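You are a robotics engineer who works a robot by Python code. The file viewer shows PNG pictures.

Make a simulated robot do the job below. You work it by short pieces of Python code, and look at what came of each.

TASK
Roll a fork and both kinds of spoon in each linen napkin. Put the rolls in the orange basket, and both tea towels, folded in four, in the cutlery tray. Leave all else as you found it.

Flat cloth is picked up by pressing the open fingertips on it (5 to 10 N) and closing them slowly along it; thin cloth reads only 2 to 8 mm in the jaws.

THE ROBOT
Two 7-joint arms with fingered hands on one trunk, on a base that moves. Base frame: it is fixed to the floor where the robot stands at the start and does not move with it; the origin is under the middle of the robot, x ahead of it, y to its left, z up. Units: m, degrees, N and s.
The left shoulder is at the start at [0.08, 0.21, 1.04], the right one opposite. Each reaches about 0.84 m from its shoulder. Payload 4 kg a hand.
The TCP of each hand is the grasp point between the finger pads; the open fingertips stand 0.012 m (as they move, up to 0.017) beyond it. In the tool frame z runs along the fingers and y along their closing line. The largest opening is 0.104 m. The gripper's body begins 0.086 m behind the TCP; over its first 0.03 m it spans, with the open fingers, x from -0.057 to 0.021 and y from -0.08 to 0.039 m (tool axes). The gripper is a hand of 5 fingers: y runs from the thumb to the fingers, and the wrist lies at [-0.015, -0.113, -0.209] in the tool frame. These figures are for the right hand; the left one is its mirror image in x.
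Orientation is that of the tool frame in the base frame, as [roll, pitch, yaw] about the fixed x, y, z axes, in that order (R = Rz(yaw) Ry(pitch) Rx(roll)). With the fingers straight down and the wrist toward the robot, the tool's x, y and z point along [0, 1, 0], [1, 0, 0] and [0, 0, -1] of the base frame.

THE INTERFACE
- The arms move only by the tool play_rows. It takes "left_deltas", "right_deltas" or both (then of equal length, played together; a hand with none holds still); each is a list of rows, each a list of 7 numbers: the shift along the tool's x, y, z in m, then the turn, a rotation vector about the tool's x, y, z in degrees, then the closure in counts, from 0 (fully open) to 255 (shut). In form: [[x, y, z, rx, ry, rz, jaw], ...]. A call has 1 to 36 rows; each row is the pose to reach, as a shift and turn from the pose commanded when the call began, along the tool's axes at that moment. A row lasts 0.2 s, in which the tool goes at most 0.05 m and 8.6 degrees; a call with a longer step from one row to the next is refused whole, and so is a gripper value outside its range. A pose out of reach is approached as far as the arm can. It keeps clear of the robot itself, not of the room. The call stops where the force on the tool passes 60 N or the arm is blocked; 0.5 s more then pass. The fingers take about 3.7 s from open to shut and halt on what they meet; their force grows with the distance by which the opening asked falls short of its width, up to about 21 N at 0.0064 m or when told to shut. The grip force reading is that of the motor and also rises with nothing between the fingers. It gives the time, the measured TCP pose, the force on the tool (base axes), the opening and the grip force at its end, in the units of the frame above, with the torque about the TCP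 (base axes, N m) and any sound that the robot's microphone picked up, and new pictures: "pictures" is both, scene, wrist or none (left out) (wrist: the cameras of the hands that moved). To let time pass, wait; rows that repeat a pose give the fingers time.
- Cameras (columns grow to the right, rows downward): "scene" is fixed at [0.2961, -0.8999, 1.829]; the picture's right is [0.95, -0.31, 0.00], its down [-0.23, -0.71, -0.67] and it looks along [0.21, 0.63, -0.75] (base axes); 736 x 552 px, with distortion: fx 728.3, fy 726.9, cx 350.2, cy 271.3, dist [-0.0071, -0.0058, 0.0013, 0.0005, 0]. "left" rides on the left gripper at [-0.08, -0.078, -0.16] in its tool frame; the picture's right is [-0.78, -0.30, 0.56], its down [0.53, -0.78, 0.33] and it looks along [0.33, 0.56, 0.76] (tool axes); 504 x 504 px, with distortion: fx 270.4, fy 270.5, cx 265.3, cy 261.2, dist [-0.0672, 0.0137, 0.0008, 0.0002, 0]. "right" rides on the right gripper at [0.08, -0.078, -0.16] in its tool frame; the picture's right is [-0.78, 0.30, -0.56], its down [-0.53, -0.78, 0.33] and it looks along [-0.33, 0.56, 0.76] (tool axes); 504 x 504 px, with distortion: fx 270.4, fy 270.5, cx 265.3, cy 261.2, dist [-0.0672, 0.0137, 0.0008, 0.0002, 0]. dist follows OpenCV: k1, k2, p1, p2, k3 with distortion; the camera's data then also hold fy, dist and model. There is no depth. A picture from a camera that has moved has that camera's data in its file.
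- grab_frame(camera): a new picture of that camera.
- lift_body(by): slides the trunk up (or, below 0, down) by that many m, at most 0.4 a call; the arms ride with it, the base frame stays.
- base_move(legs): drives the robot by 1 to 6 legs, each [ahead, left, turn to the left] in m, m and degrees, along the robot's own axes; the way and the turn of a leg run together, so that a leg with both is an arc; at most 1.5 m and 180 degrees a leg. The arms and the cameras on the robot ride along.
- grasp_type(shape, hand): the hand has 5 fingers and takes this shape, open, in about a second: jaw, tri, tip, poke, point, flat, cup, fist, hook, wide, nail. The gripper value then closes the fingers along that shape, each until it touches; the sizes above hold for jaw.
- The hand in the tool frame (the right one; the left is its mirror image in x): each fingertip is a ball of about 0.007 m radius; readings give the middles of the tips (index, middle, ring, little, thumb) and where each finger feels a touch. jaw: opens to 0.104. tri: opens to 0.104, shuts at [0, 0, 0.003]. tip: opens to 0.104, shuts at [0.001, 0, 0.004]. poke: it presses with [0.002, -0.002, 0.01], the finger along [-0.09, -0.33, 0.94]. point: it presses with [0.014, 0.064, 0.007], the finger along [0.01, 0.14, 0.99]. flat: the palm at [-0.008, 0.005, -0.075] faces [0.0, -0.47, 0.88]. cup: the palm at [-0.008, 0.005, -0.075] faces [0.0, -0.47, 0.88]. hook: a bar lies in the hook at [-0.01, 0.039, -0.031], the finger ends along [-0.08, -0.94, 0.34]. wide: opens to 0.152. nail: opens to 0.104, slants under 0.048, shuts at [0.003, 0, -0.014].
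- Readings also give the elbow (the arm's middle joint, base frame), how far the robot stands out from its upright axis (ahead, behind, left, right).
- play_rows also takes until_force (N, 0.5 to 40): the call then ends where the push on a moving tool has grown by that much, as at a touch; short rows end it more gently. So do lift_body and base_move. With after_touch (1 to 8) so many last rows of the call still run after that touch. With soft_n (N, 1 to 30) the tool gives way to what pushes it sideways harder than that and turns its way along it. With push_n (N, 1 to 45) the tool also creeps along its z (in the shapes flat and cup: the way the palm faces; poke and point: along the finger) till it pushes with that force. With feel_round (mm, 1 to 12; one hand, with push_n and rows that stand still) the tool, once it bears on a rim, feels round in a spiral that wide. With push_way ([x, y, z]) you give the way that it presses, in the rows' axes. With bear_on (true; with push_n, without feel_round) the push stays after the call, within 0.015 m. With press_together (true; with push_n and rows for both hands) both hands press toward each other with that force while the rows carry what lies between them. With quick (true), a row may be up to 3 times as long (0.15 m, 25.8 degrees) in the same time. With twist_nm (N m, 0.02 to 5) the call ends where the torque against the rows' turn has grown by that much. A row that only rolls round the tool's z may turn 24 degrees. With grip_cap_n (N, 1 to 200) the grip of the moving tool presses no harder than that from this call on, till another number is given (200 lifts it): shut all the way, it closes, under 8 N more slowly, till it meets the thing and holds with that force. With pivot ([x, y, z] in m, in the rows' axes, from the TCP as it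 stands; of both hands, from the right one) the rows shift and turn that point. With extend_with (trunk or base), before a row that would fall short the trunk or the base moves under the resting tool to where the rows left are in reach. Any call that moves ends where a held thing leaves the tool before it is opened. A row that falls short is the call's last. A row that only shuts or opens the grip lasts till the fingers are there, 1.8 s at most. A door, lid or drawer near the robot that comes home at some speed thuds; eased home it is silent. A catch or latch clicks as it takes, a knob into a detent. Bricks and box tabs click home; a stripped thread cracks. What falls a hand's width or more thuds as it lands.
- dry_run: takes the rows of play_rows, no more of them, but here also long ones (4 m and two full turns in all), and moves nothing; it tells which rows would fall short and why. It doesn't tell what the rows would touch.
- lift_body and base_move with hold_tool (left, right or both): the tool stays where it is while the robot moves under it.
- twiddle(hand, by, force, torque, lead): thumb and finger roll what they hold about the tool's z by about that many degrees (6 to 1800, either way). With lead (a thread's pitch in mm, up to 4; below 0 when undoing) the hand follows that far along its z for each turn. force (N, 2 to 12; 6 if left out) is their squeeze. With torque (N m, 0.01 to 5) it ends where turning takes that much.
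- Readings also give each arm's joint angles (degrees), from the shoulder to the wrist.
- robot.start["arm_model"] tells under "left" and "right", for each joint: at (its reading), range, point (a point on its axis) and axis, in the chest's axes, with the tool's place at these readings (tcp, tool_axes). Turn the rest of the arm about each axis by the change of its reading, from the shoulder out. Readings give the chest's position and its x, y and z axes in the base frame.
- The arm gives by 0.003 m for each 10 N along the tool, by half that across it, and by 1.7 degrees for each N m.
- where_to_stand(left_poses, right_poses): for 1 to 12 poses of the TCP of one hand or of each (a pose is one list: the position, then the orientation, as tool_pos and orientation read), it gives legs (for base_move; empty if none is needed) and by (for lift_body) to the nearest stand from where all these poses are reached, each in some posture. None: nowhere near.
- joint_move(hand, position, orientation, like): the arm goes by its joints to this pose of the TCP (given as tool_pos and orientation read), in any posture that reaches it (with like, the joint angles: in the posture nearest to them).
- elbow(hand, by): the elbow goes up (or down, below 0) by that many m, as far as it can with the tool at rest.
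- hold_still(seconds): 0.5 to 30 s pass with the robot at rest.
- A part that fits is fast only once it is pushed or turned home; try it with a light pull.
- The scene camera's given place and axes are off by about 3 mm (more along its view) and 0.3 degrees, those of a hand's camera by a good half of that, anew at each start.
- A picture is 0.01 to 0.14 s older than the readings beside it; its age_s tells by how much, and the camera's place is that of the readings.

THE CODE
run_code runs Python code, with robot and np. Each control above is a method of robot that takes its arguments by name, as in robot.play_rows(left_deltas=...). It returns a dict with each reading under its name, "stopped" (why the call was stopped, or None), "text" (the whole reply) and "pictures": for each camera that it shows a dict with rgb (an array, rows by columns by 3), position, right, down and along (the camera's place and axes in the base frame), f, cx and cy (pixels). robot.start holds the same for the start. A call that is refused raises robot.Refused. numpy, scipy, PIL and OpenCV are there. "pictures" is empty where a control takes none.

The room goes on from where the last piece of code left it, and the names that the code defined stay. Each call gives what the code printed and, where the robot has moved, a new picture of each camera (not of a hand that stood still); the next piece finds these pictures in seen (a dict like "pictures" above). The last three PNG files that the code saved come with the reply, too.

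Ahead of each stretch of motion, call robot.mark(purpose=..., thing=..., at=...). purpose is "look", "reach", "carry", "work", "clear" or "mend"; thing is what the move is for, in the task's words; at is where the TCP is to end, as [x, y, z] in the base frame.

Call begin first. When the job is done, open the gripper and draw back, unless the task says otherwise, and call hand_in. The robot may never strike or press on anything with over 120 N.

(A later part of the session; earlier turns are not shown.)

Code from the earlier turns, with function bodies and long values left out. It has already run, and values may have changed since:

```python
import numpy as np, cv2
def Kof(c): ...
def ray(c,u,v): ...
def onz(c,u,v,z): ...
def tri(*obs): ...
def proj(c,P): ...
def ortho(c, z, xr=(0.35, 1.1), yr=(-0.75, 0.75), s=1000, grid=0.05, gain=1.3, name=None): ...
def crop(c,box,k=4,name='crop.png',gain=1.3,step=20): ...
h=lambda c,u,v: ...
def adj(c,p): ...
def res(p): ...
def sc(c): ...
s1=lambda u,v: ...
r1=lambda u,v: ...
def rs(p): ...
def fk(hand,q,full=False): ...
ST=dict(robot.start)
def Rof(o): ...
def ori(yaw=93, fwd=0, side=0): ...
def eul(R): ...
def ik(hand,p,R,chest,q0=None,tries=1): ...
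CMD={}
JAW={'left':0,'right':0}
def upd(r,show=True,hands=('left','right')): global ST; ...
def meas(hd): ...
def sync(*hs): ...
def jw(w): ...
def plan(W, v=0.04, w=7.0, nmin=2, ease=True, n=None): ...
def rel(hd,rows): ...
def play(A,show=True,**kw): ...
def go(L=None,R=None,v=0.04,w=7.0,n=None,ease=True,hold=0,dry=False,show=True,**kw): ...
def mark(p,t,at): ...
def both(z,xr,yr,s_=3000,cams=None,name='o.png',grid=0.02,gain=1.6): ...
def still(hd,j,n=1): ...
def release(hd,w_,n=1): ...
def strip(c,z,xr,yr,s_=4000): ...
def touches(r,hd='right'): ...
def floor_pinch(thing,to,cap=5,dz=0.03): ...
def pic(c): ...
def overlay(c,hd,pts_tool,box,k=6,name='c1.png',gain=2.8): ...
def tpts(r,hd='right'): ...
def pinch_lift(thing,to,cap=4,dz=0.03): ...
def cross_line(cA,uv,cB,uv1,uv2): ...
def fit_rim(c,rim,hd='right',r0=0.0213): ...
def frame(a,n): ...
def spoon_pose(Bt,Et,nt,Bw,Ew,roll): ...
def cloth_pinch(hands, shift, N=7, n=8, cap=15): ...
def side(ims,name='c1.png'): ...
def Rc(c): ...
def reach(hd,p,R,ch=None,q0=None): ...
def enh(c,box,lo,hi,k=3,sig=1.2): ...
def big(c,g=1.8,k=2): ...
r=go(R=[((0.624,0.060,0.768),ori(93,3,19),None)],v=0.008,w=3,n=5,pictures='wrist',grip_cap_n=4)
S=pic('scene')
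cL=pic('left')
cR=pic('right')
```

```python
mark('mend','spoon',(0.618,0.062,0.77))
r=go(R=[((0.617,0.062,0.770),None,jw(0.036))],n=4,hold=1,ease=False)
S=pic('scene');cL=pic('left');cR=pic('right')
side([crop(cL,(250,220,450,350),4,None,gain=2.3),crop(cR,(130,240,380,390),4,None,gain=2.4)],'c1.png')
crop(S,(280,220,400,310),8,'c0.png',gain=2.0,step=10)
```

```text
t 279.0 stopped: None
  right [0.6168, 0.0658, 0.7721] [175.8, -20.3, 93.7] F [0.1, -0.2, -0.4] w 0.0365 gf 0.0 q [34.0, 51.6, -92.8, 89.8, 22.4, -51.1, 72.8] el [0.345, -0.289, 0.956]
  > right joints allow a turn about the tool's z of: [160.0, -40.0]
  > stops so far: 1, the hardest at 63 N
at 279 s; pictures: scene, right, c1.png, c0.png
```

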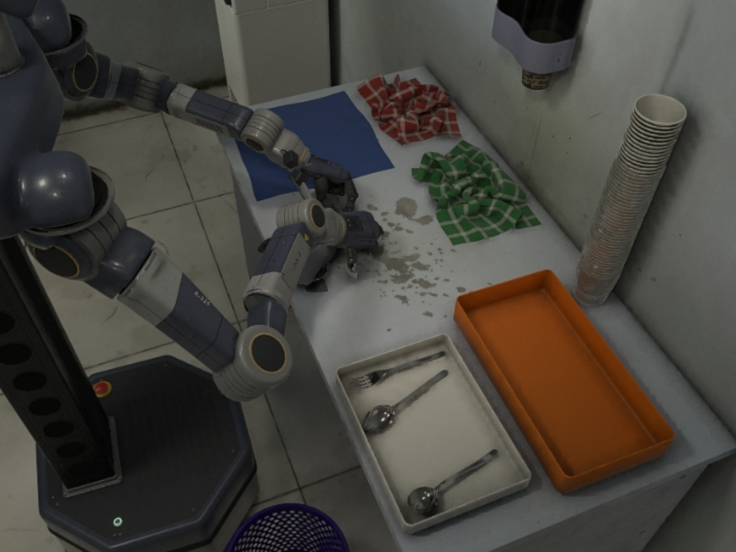

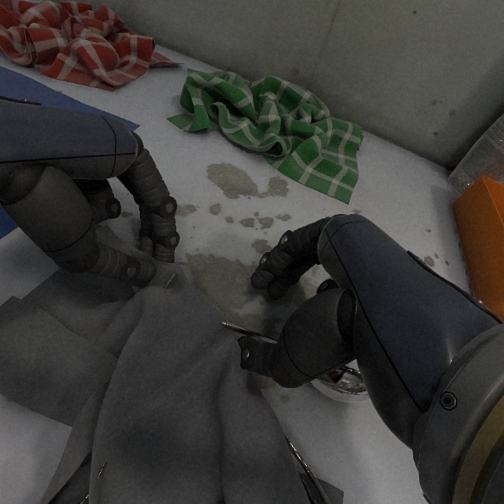

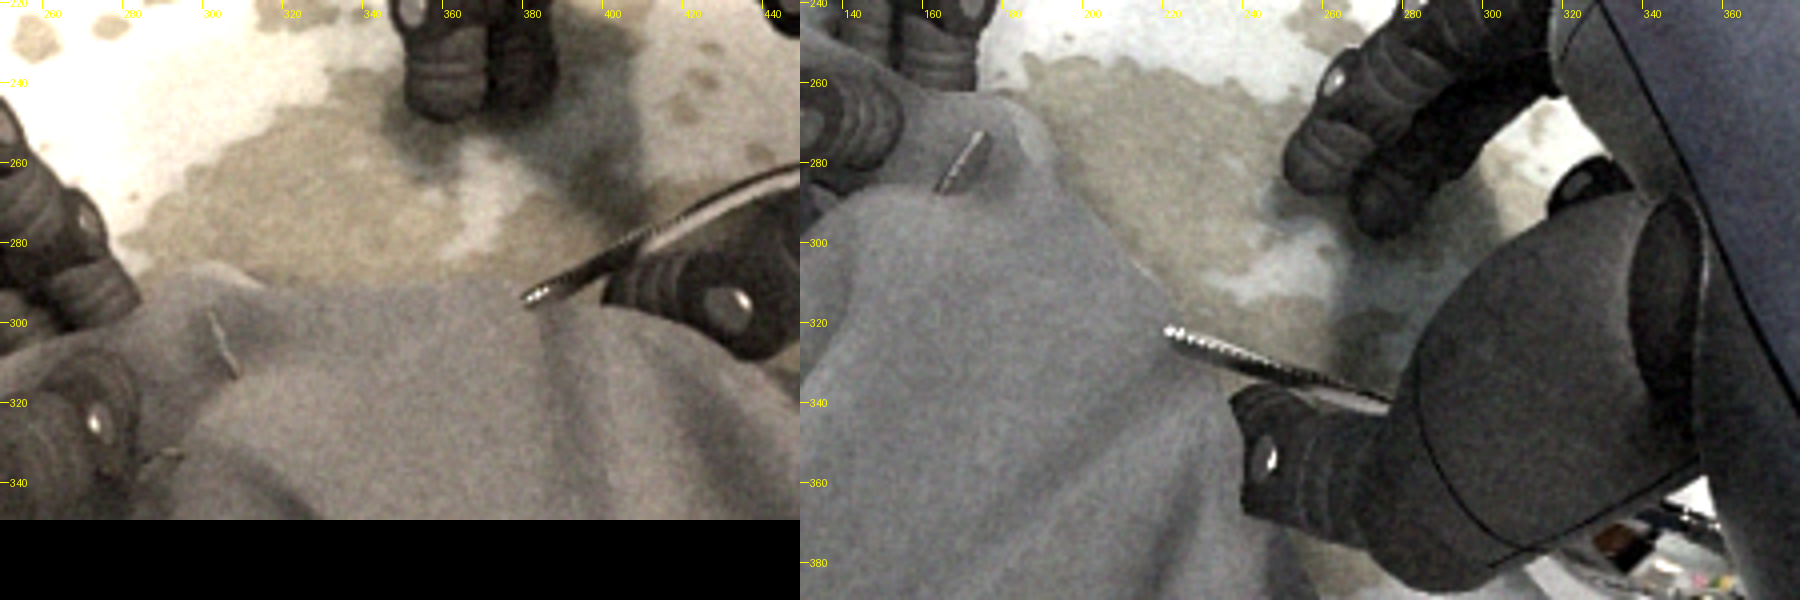

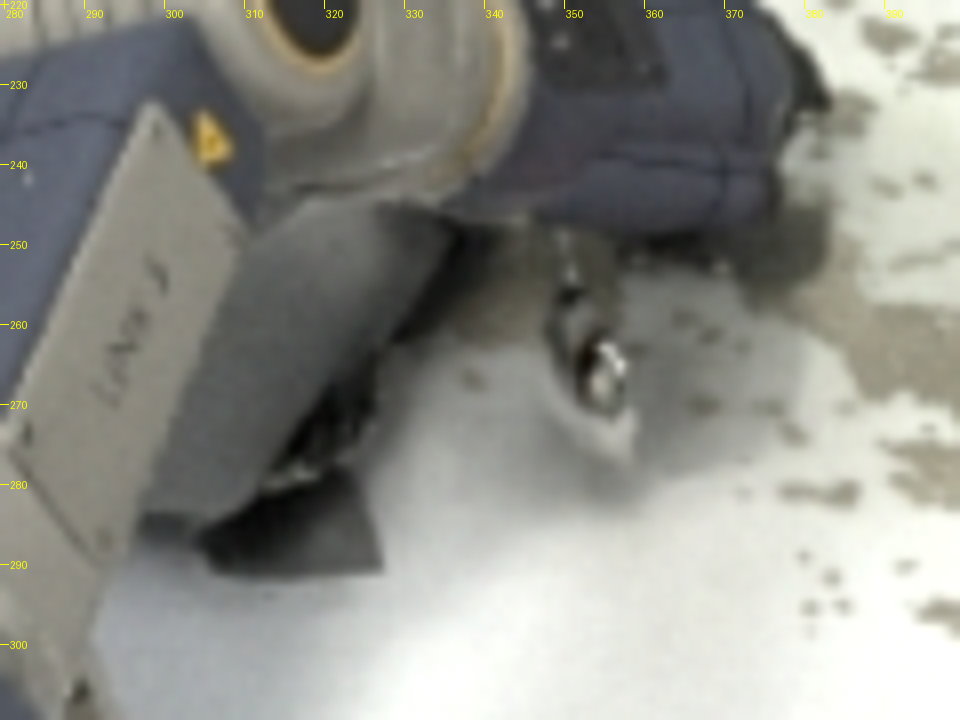

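```python
print('pierce',tri((cL,381,294),(cR,221,322)))
def plane_hit(c,uv1,uv2,c2,u,v):
    o,d1=ray(c,*uv1);_,d2=ray(c,*uv2);n=np.cross(d1,d2);o2,d=ray(c2,u,v);return (o2+d*((o-o2)@n)/(d@n)).round(4)
for u,v in((350,246),(351,252),(351,256)):
    print(plane_hit(cL,(410,278),(445,262),S,u,v),plane_hit(cR,(250,333),(278,340),S,u,v))
print('bowl tip',[onz(S,358,277,z).round(4) for z in(0.76,0.77)])
print('end2',tri((cL,302,297),(cR,175,273)),tri((cL,308,314),(cR,165,287)))
print(tpts(r))
p,R=meas('right');print([ (p+R.apply(t)).round(4) for t in r['right_fingertips']])
```

```text
pierce (array([0.5953, 0.0875, 0.776 ]), [0.0, 0.0])
[0.6274 0.124  0.696 ] [ 0.5777 -0.0303  0.8665]
[0.6059 0.0508 0.7586] [0.6099 0.063  0.7449]
[ 0.5871 -0.0072  0.8127] [0.6435 0.1668 0.6149]
bowl tip [array([ 0.5977, -0.0181,  0.76  ]), array([ 0.5949, -0.0264,  0.77  ])]
end2 (array([0.618 , 0.1335, 0.7677]), [0.0002, 0.0002]) (array([0.6052, 0.1342, 0.7663]), [0.0004, 0.0004])
[None, None, None, None, None]
[array([0.6414, 0.0768, 0.7735]), array([0.6423, 0.0602, 0.7677]), array([0.6087, 0.0227, 0.816 ]), array([0.6077, 0.0104, 0.817 ]), array([0.5913, 0.0666, 0.7682])]
at 279 s; pictures: none, as the robot has not moved
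```

```python
sync('right')
mark('mend','oval spoon',(0.603,0.052,0.777))
r=go(R=[((0.603,0.052,0.777),ori(92,1,15),jw(0.006))],n=6,ease=False,grip_cap_n=5,show=False)
r=play(still('right',255,3),grip_cap_n=5)
print(r['right_fingertips'])
S=pic('scene');cL=pic('left');cR=pic('right')
side([crop(cL,(280,220,480,350),4,None,gain=2.3),crop(cR,(130,240,380,390),4,None,gain=2.4)],'c1.png')
```

```text
t 282.0 stopped: None
  right [0.6035, 0.0523, 0.7772] [179.1, -15.3, 92.3] F [0.3, 0.1, 0.6] w 0.0064 gf 4.7 q [33.3, 54.2, -92.7, 92.5, 25.3, -59.3, 71.7] el [0.354, -0.291, 0.966]
  > left_mean force: [1.19, -0.12, 2.14]
  > right_mean force: [0.36, -0.1, 0.48]
  > right_touch: [-, [-0.0074, 0.0017, 0.0037], -, -, [0.0016, -0.0012, 0.003]]
  > right joints allow a turn about the tool's z of: [150.0, -40.0]
  > stops so far: 1, the hardest at 63 N
[[0.0082, 0.0082, 0.0033], [-0.0072, 0.008, 0.0033], [-0.0252, -0.0061, -0.0633], [-0.036, -0.0061, -0.0683], [0.001, -0.0075, 0.0023]]
at 282 s; pictures: scene, right, c1.png
```

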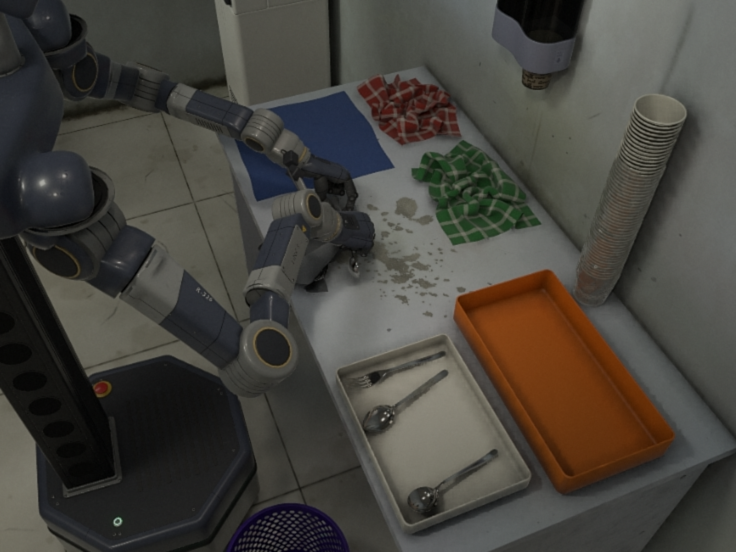

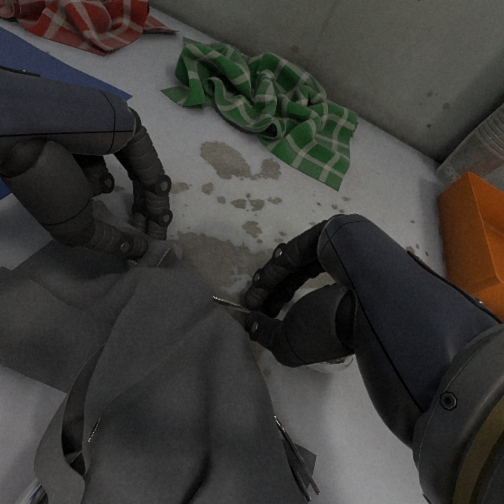

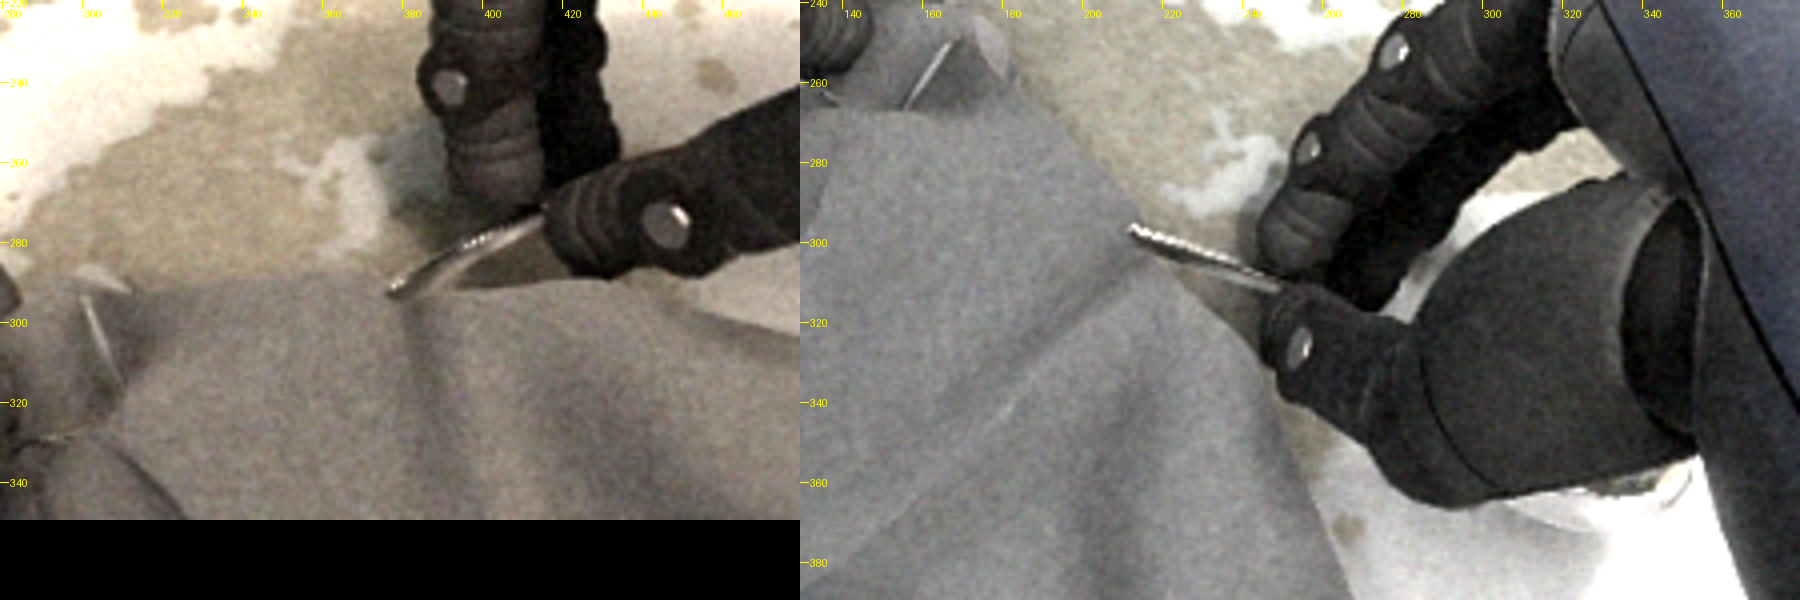

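```python
mark('mend','oval spoon',(0.617,-0.055,0.782))
r=go(R=[((0.610,0.002,0.780),None,255)],v=0.009,grip_cap_n=8,pictures='wrist')
S=pic('scene');cL=pic('left');cR=pic('right')
side([crop(cL,(230,200,504,400),3,None,gain=2.3),crop(cR,(60,200,380,400),3,None,gain=2.4)],'c1.png')
```

```text
t 284.2 stopped: None
  right [0.6106, 0.0026, 0.7815] [179.0, -15.4, 92.4] F [0.2, 0.6, 2.8] w 0.0002 gf 8.2 q [42.6, 56.2, -94.8, 94.5, 30.5, -55.5, 65.2] el [0.331, -0.324, 0.974]
  > right_touch: [-, [-0.0054, -0.0023, 0.0022], -, -, -]
  > right joints allow a turn about the tool's z of: [150.0, -30.0]
  > stops so far: 1, the hardest at 63 N
at 284 s; pictures: scene, right, c1.png
```

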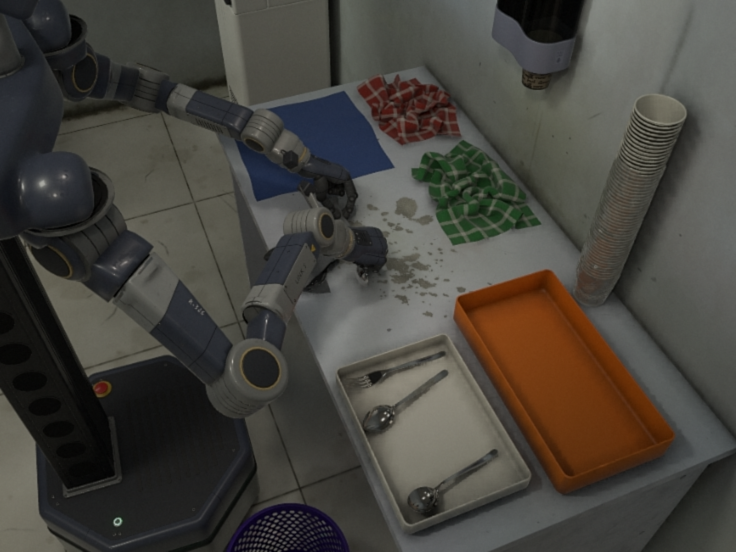

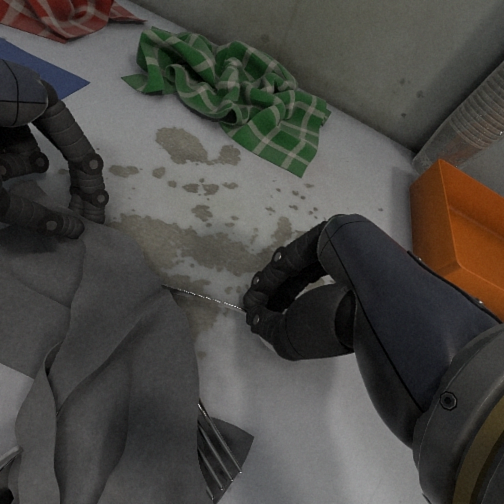

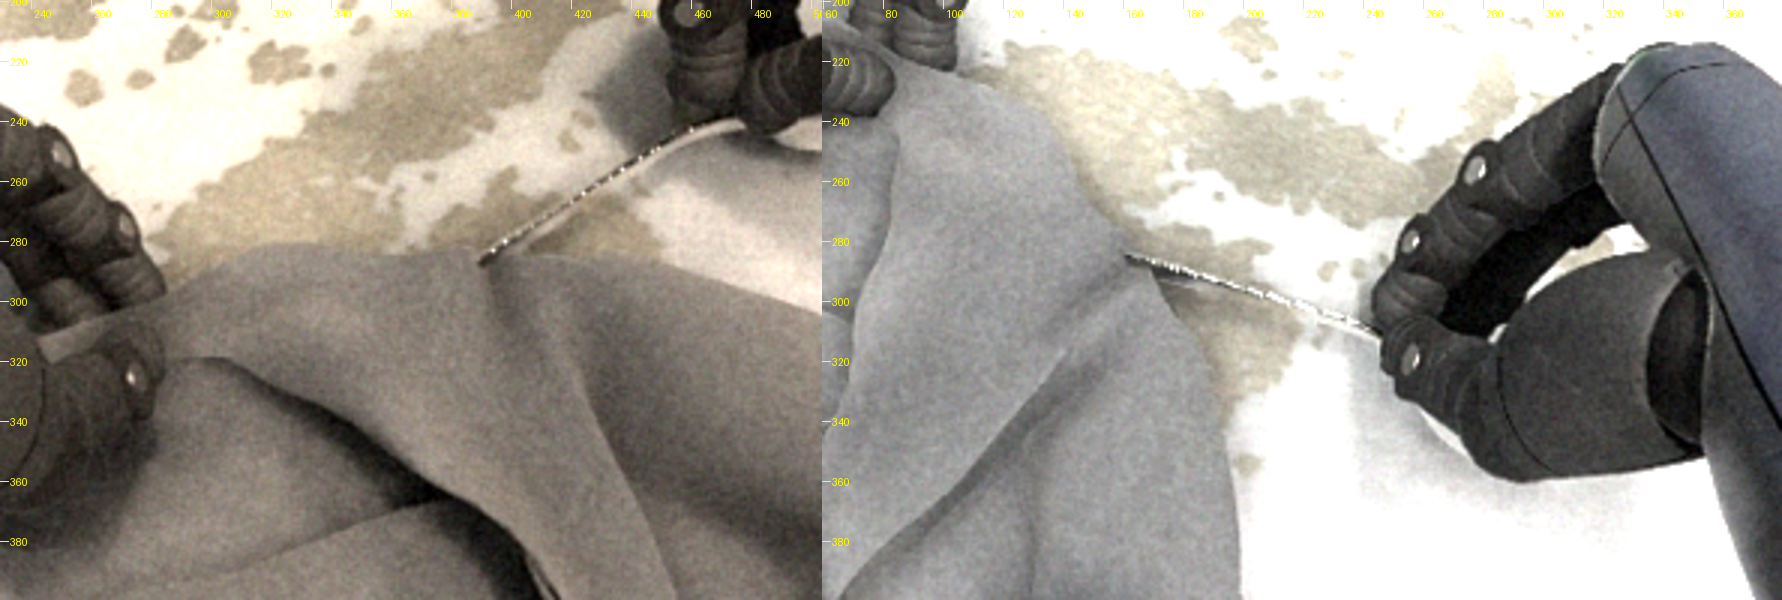

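```python
r=go(R=[((0.618,-0.066,0.780),None,255)],v=0.012,grip_cap_n=8,pictures='wrist')
S=pic('scene');cL=pic('left');cR=pic('right')
crop(S,(240,170,420,340),6,'c0.png',gain=1.9,step=10)
```

```text
t 288.5 stopped: None
  right [0.6182, -0.0649, 0.7811] [179.1, -15.4, 92.3] F [-0.6, 4.5, 2.2] w 0.0 gf 7.7 q [53.3, 60.0, -98.1, 94.3, 39.2, -48.8, 55.9] el [0.301, -0.362, 0.993]
  > right_touch: [-, [-0.0041, -0.0005, 0.0012], -, -, -]
  > right joints allow a turn about the tool's z of: [160.0, -20.0]
  > stops so far: 1, the hardest at 63 N
at 289 s; pictures: scene, right, c0.png
```

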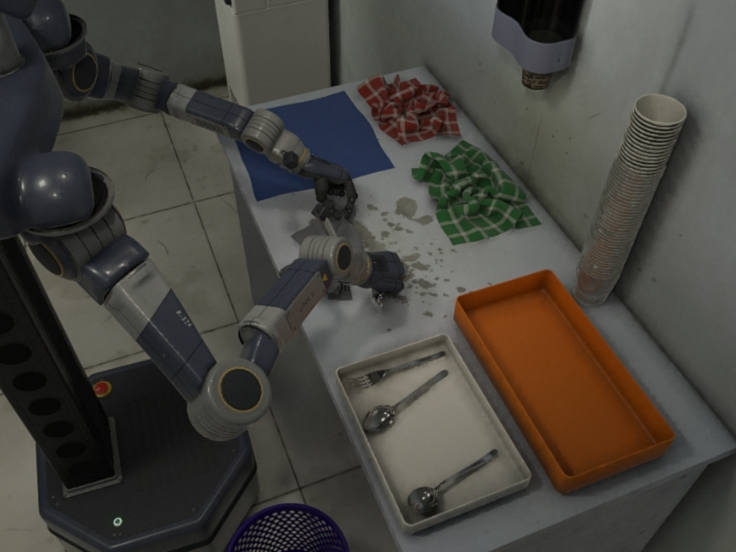

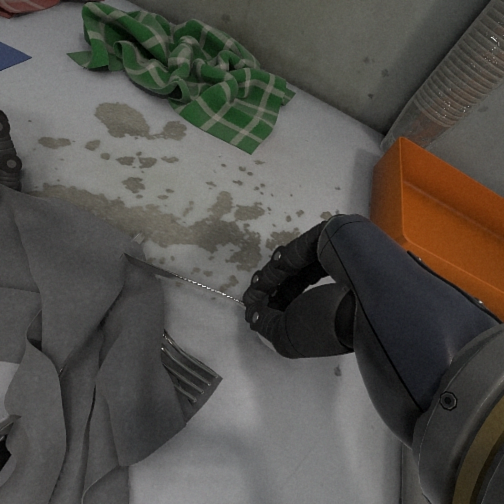

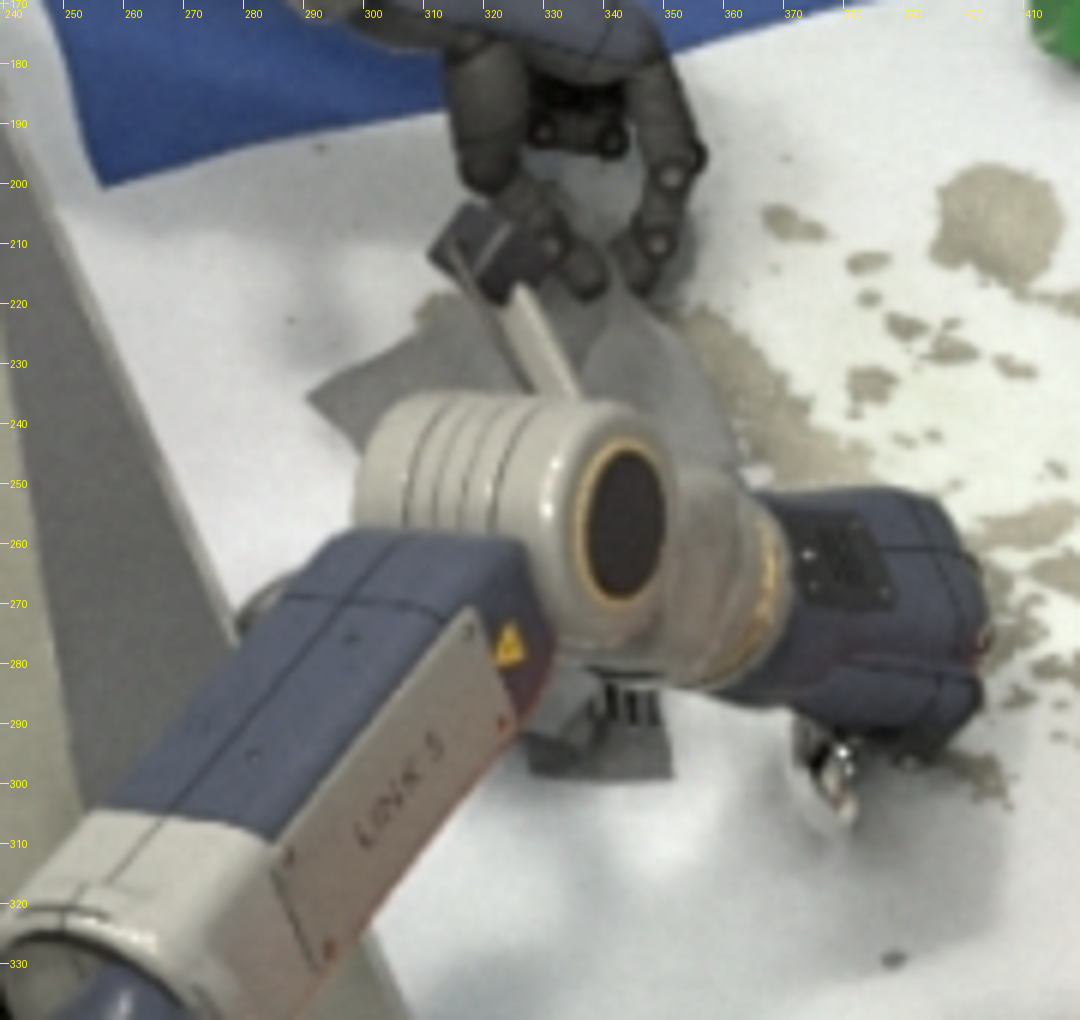

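```python
side([crop(cL,(250,220,504,504),3,None,gain=2.2),crop(cR,(0,220,260,504),3,None,gain=2.3)],'c1.png')
print(onz(S,280,272,0.76),onz(S,287,266,0.76),onz(cR,10,418,0.76),onz(cR,5,470,0.76))
print(ST['left_contact_force'],ST['left_grip_width'],ST['left_grip_force'])
```

```text
[0.45662326 0.04205266 0.76      ] [0.47370883 0.05310974 0.76      ] [0.50538573 0.03666486 0.76      ] [0.48613286 0.02272169 0.76      ]
[0.5, -4.1, 0.2] 0.0099 10.3
at 289 s; pictures: c1.png
```

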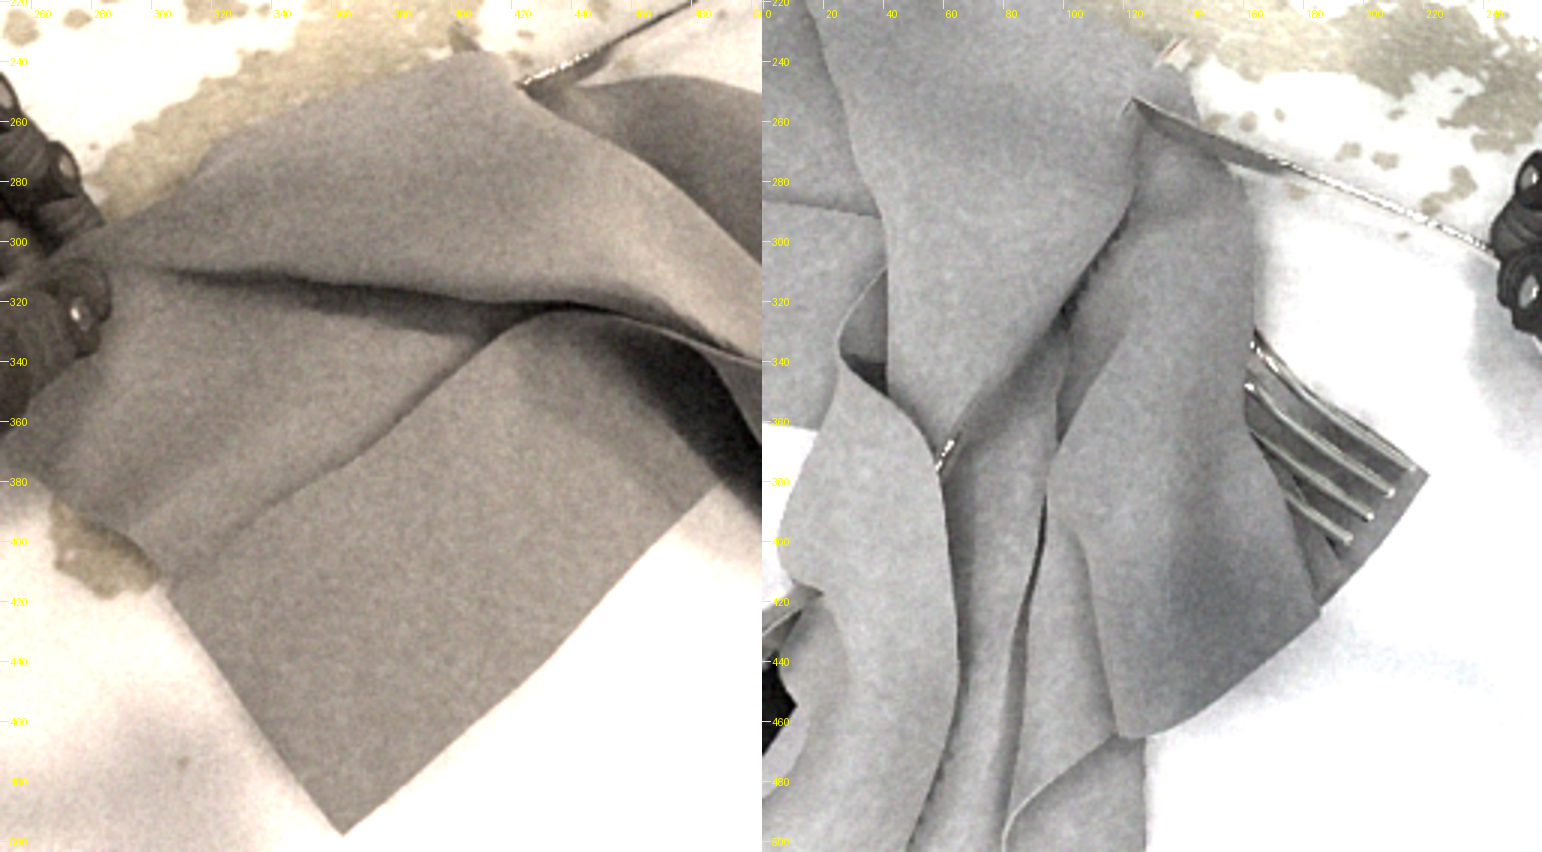

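```python
sync()
mark('mend','grey napkin',(0.67,-0.06,0.782))
pl,pr=CMD['left'][0],CMD['right'][0]
r=go(L=[(pl+[0.05,0,0.003],None,255)],R=[(pr+[0.05,0.002,0.003],None,255)],v=0.012,grip_cap_n=12,show=False)
mark('mend','oval spoon',(0.672,-0.085,0.785))
r=go(R=[(CMD['right'][0]+[0.002,-0.02,0.0],None,255)],v=0.005,grip_cap_n=14,hold=1)
print(r['left_contact_force'],r['left_grip_width'])
```

```text
t 293.3 stopped: None
  right [0.6709, -0.084, 0.7822] [179.1, -15.2, 92.2] F [0.1, -0.2, -0.1] w 0.0 gf 6.2 q [47.6, 63.6, -94.2, 82.2, 48.9, -44.5, 47.5] el [0.328, -0.353, 1.009]
  > right_touch: [-, [-0.0049, -0.002, 0.0013], -, -, -]
  > right joints allow a turn about the tool's z of: [130.0, -20.0]
  > stops so far: 1, the hardest at 63 N
[0.1, 1.0, 1.2] 0.0026
at 293 s; pictures: scene, right, left
```

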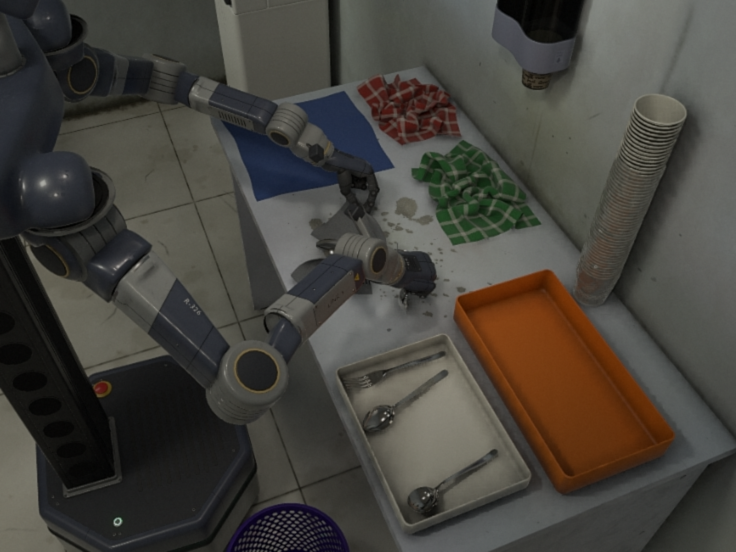

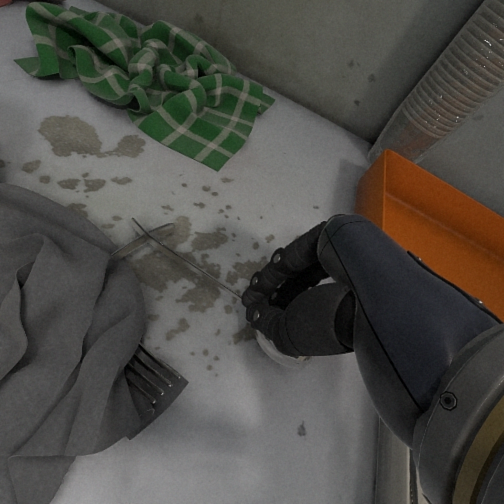

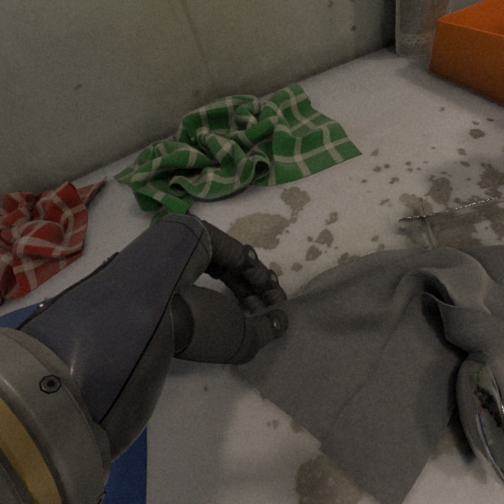

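```python
S=pic('scene');cL=pic('left');cR=pic('right')
both(0.758,(0.44,0.76),(-0.16,0.24),2000,[cL,cR],'o.png',gain=2.0)
crop(S,(270,170,450,330),6,'c0.png',gain=1.9,step=10)
side([crop(cL,(300,170,504,504),3,None,gain=2.2),crop(cR,(0,180,330,504),3,None,gain=2.3)],'c1.png')
```

```text
at 296 s; pictures: o.png, c0.png, c1.png
```

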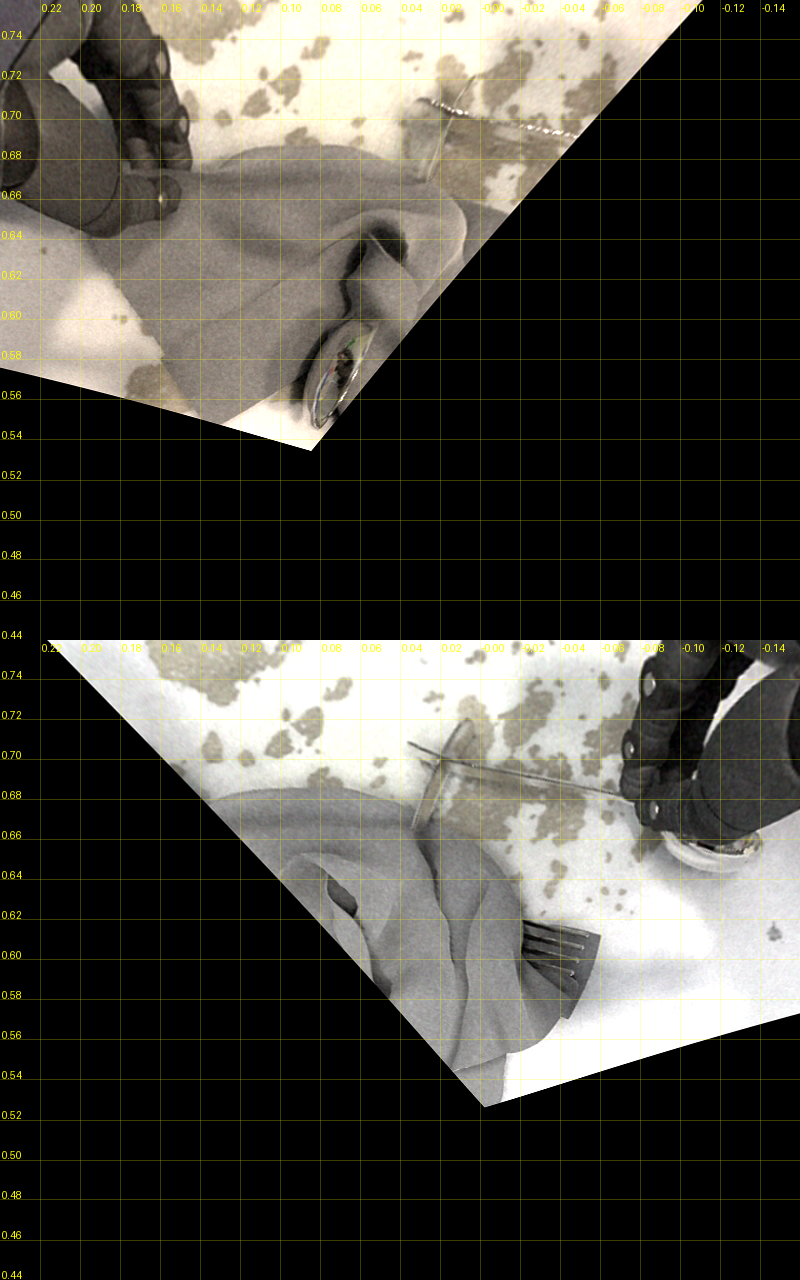

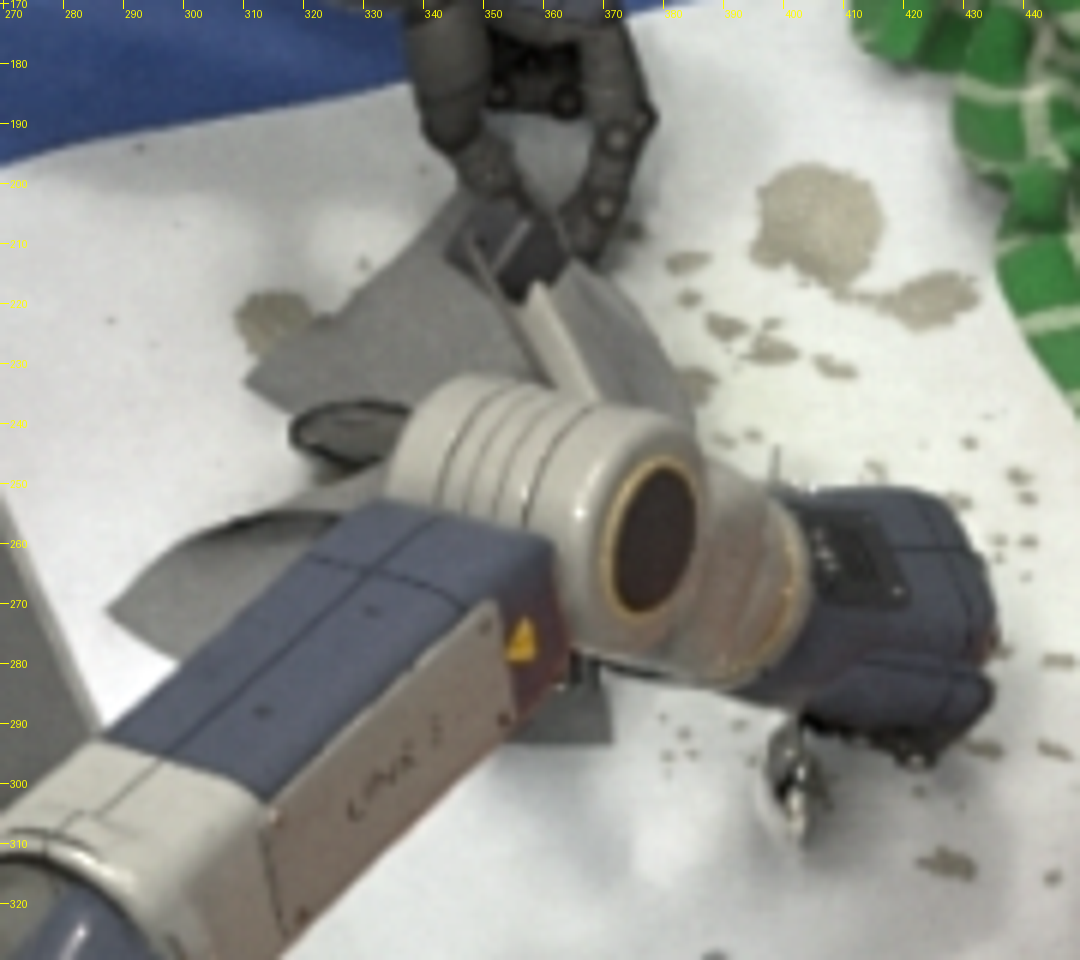

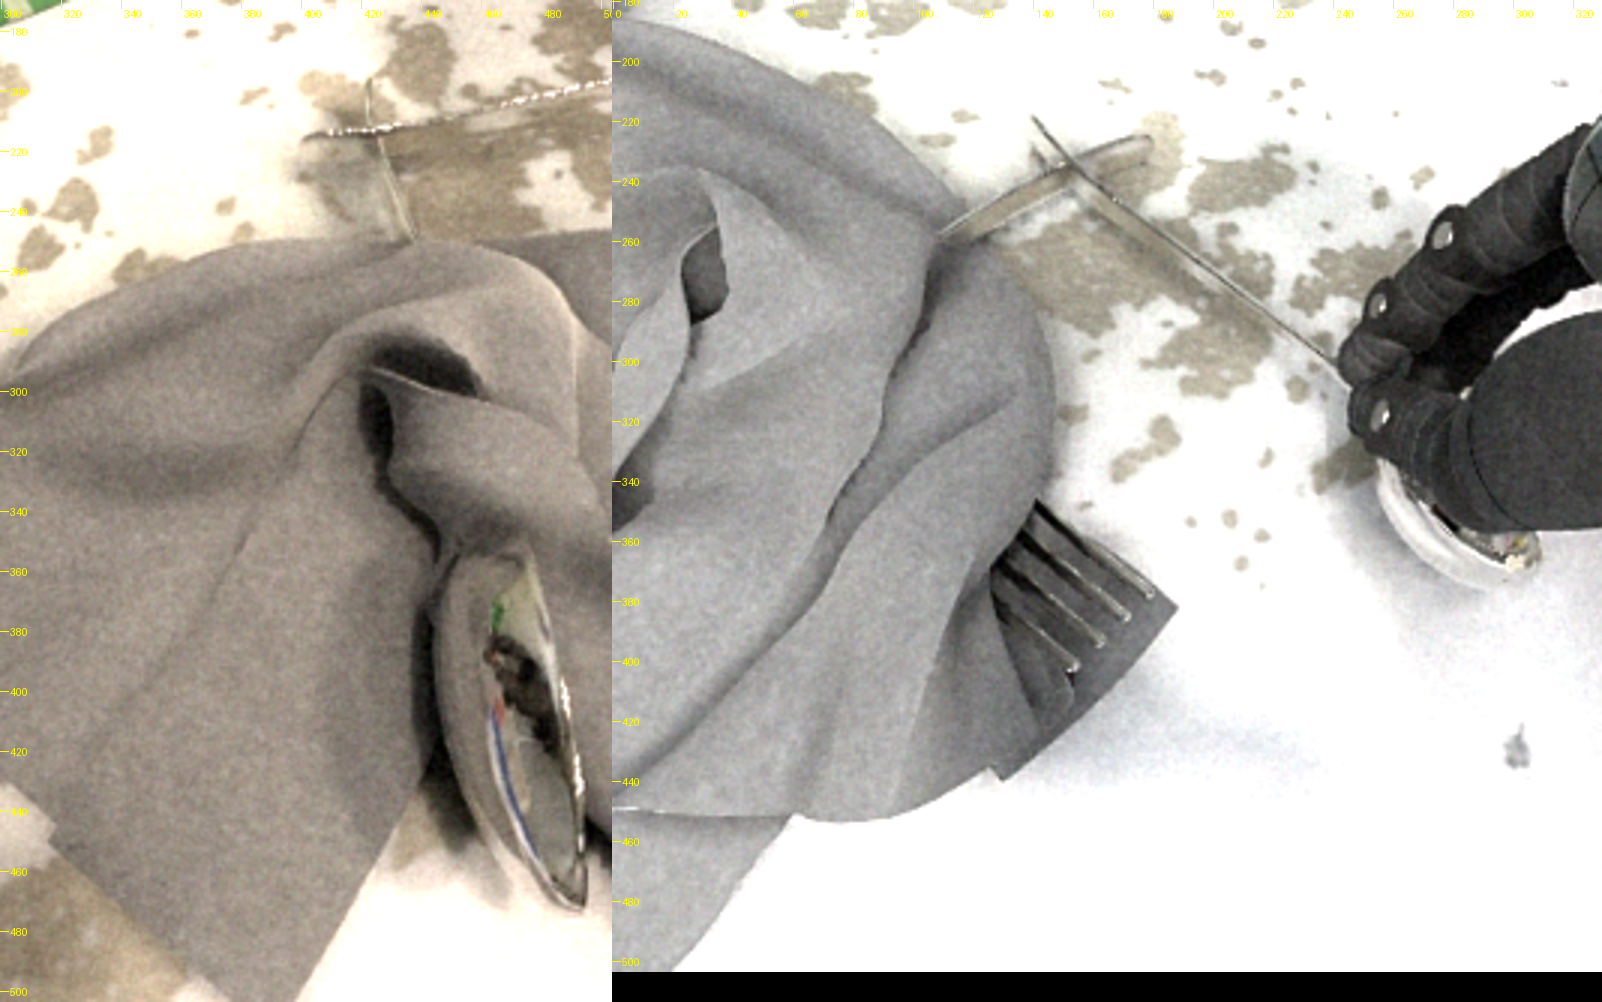

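```python
print('end held',tri((cL,400,215),(cR,140,219)),'oval end',tri((cL,422,195),(cR,179,226)),'oval pierce',tri((cL,437,249),(cR,110,257)))
print('bowl tip held',tri((S,402,308),(cR,309,362)))
print('oval tip',tri((S,318,242),(cL,494,470)))
print('tine',tri((S,369,283),(cR,180,378)))
for yaw,f,s in((5,22,5),(15,25,5),(25,25,10)):
    print(yaw,f,reach('right',(0.58,-0.145,0.775),ori(yaw,f,s)))
go(R=[((0.665,-0.10,0.795),ori(80,2,14),None),((0.585,-0.148,0.795),ori(12,20,5),None),((0.58,-0.148,0.775),ori(10,24,5),None)],dry=True);
```

```text
end held (array([0.7071, 0.0337, 0.7622]), [0.0011, 0.0011]) oval end (array([0.7197, 0.0049, 0.7604]), [0.0011, 0.0011]) oval pierce (array([0.6652, 0.0309, 0.7648]), [0.0011, 0.0011])
bowl tip held (array([ 0.6492, -0.1304,  0.7793]), [0.0038, 0.0038])
oval tip (array([0.5481, 0.0851, 0.7726]), [0.0007, 0.0007])
tine (array([ 0.6089, -0.0538,  0.7778]), [0.0011, 0.0011])
5 22 ([-50, 31, 40, 72, -78, -96, 92], np.float64(0.0), 19, [0.24, -0.02, 0.88])
15 25 ([-37, 20, 13, 78, -67, -97, 90], np.float64(0.0), 18, [0.23, -0.08, 0.85])
25 25 ([-3, 11, -27, 89, -57, -91, 91], np.float64(0.0), 24, [0.2, -0.15, 0.84])
15 rows; every row is in reach
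right fingertips at the last pose, as now bent (base frame): [[0.591, -0.154, 0.773], [0.573, -0.152, 0.772], [0.546, -0.125, 0.829], [0.533, -0.125, 0.833], [0.583, -0.147, 0.771]]
at 298 s; pictures: scene
```

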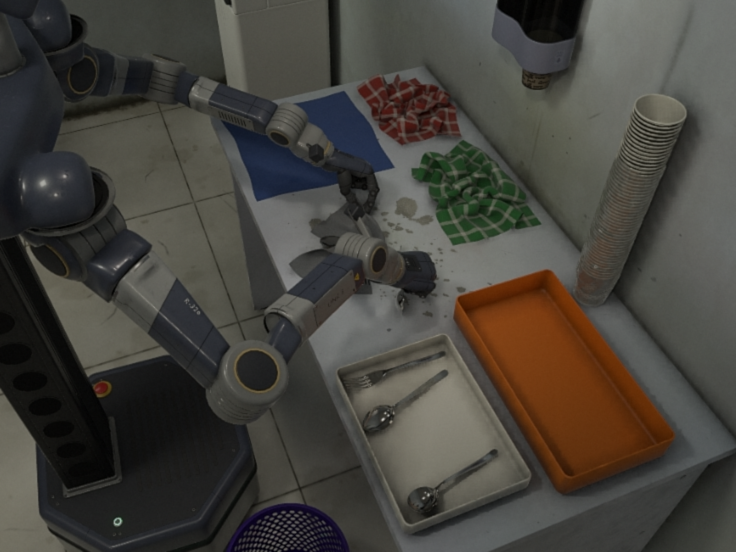

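```python
S=pic('scene');cL=pic('left');cR=pic('right')
side([crop(S,(370,230,450,330),6,None,gain=1.9,step=10),crop(cR,(100,190,360,400),3,None,gain=2.3)],'c1.png')
r=robot.grab_frame(camera='right');print(r['text'][:1500])
```

```text
taken
at 300 s; pictures: c1.png
```

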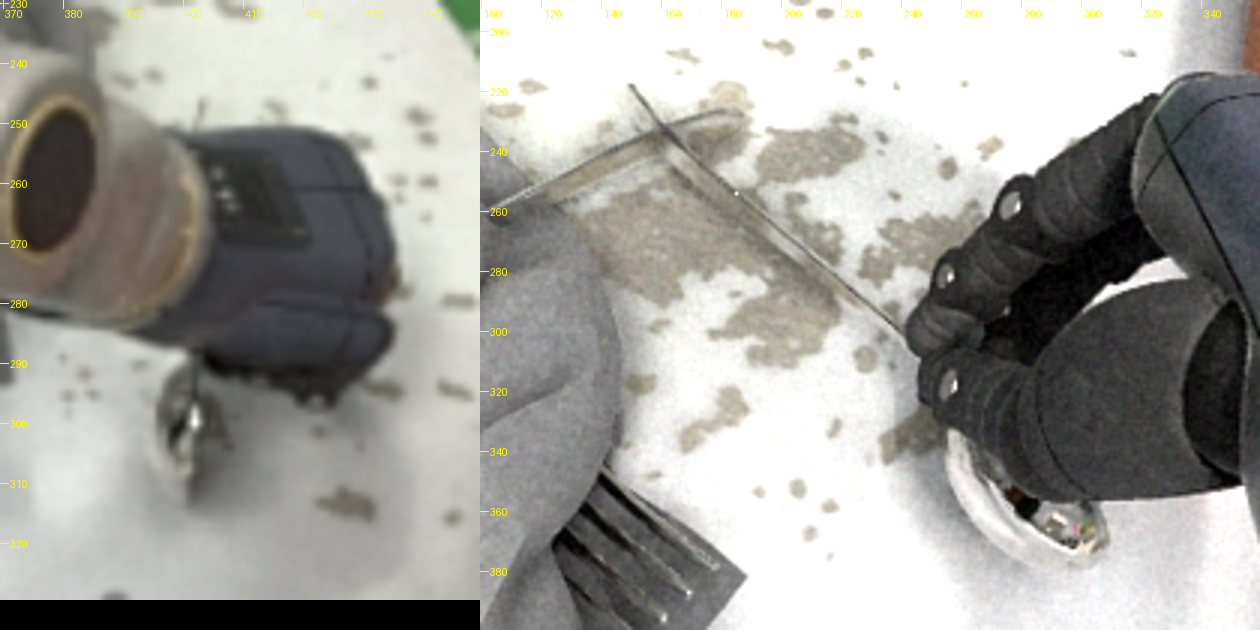

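```python
mark('mend','round spoon',(0.578,-0.15,0.774))
r=go(R=[((0.655,-0.105,0.787),ori(80,2,12),None),((0.588,-0.148,0.785),ori(34,18,8),None),((0.578,-0.150,0.774),ori(28,25,8),None)],v=0.025,w=6,grip_cap_n=10)
```

```text
t 301.4 stopped: stopped in row 5 (right hand): the held thing left the tool; the commanded pose is now the measured one
  right [0.6437, -0.1165, 0.7861] [175.4, -10.0, 72.5] F [-0.2, -0.5, -1.4] w 0.0 gf 10.6 q [51.1, 57.6, -95.3, 94.6, 20.6, -63.8, 76.5] el [0.305, -0.351, 0.981]
  > right joints allow a turn about the tool's z of: [140.0, -40.0]
  > stops so far: 1, the hardest at 63 N
  > stopped in row 5 (right hand): the held thing left the tool; the commanded pose is now the measured one
at 301 s; pictures: scene, right
```

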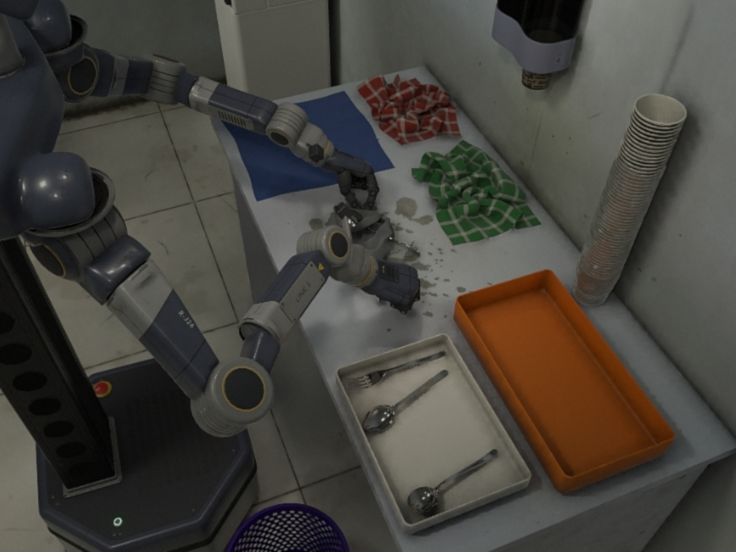

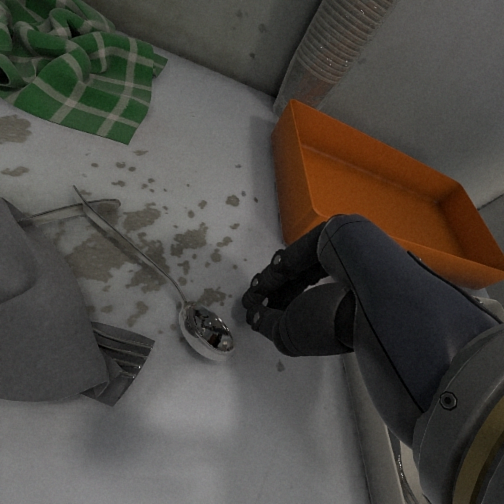

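```python
S=pic('scene');cL=pic('left');cR=pic('right')
both(0.758,(0.44,0.76),(-0.22,0.22),2000,[cL,cR],'o.png',gain=2.0)
crop(S,(270,170,450,330),6,'c0.png',gain=1.9,step=10)
side([crop(cL,(300,170,504,504),3,None,gain=2.2),crop(cR,(0,170,300,430),3,None,gain=2.3)],'c1.png')
```

```text
at 304 s; pictures: o.png, c0.png, c1.png
```

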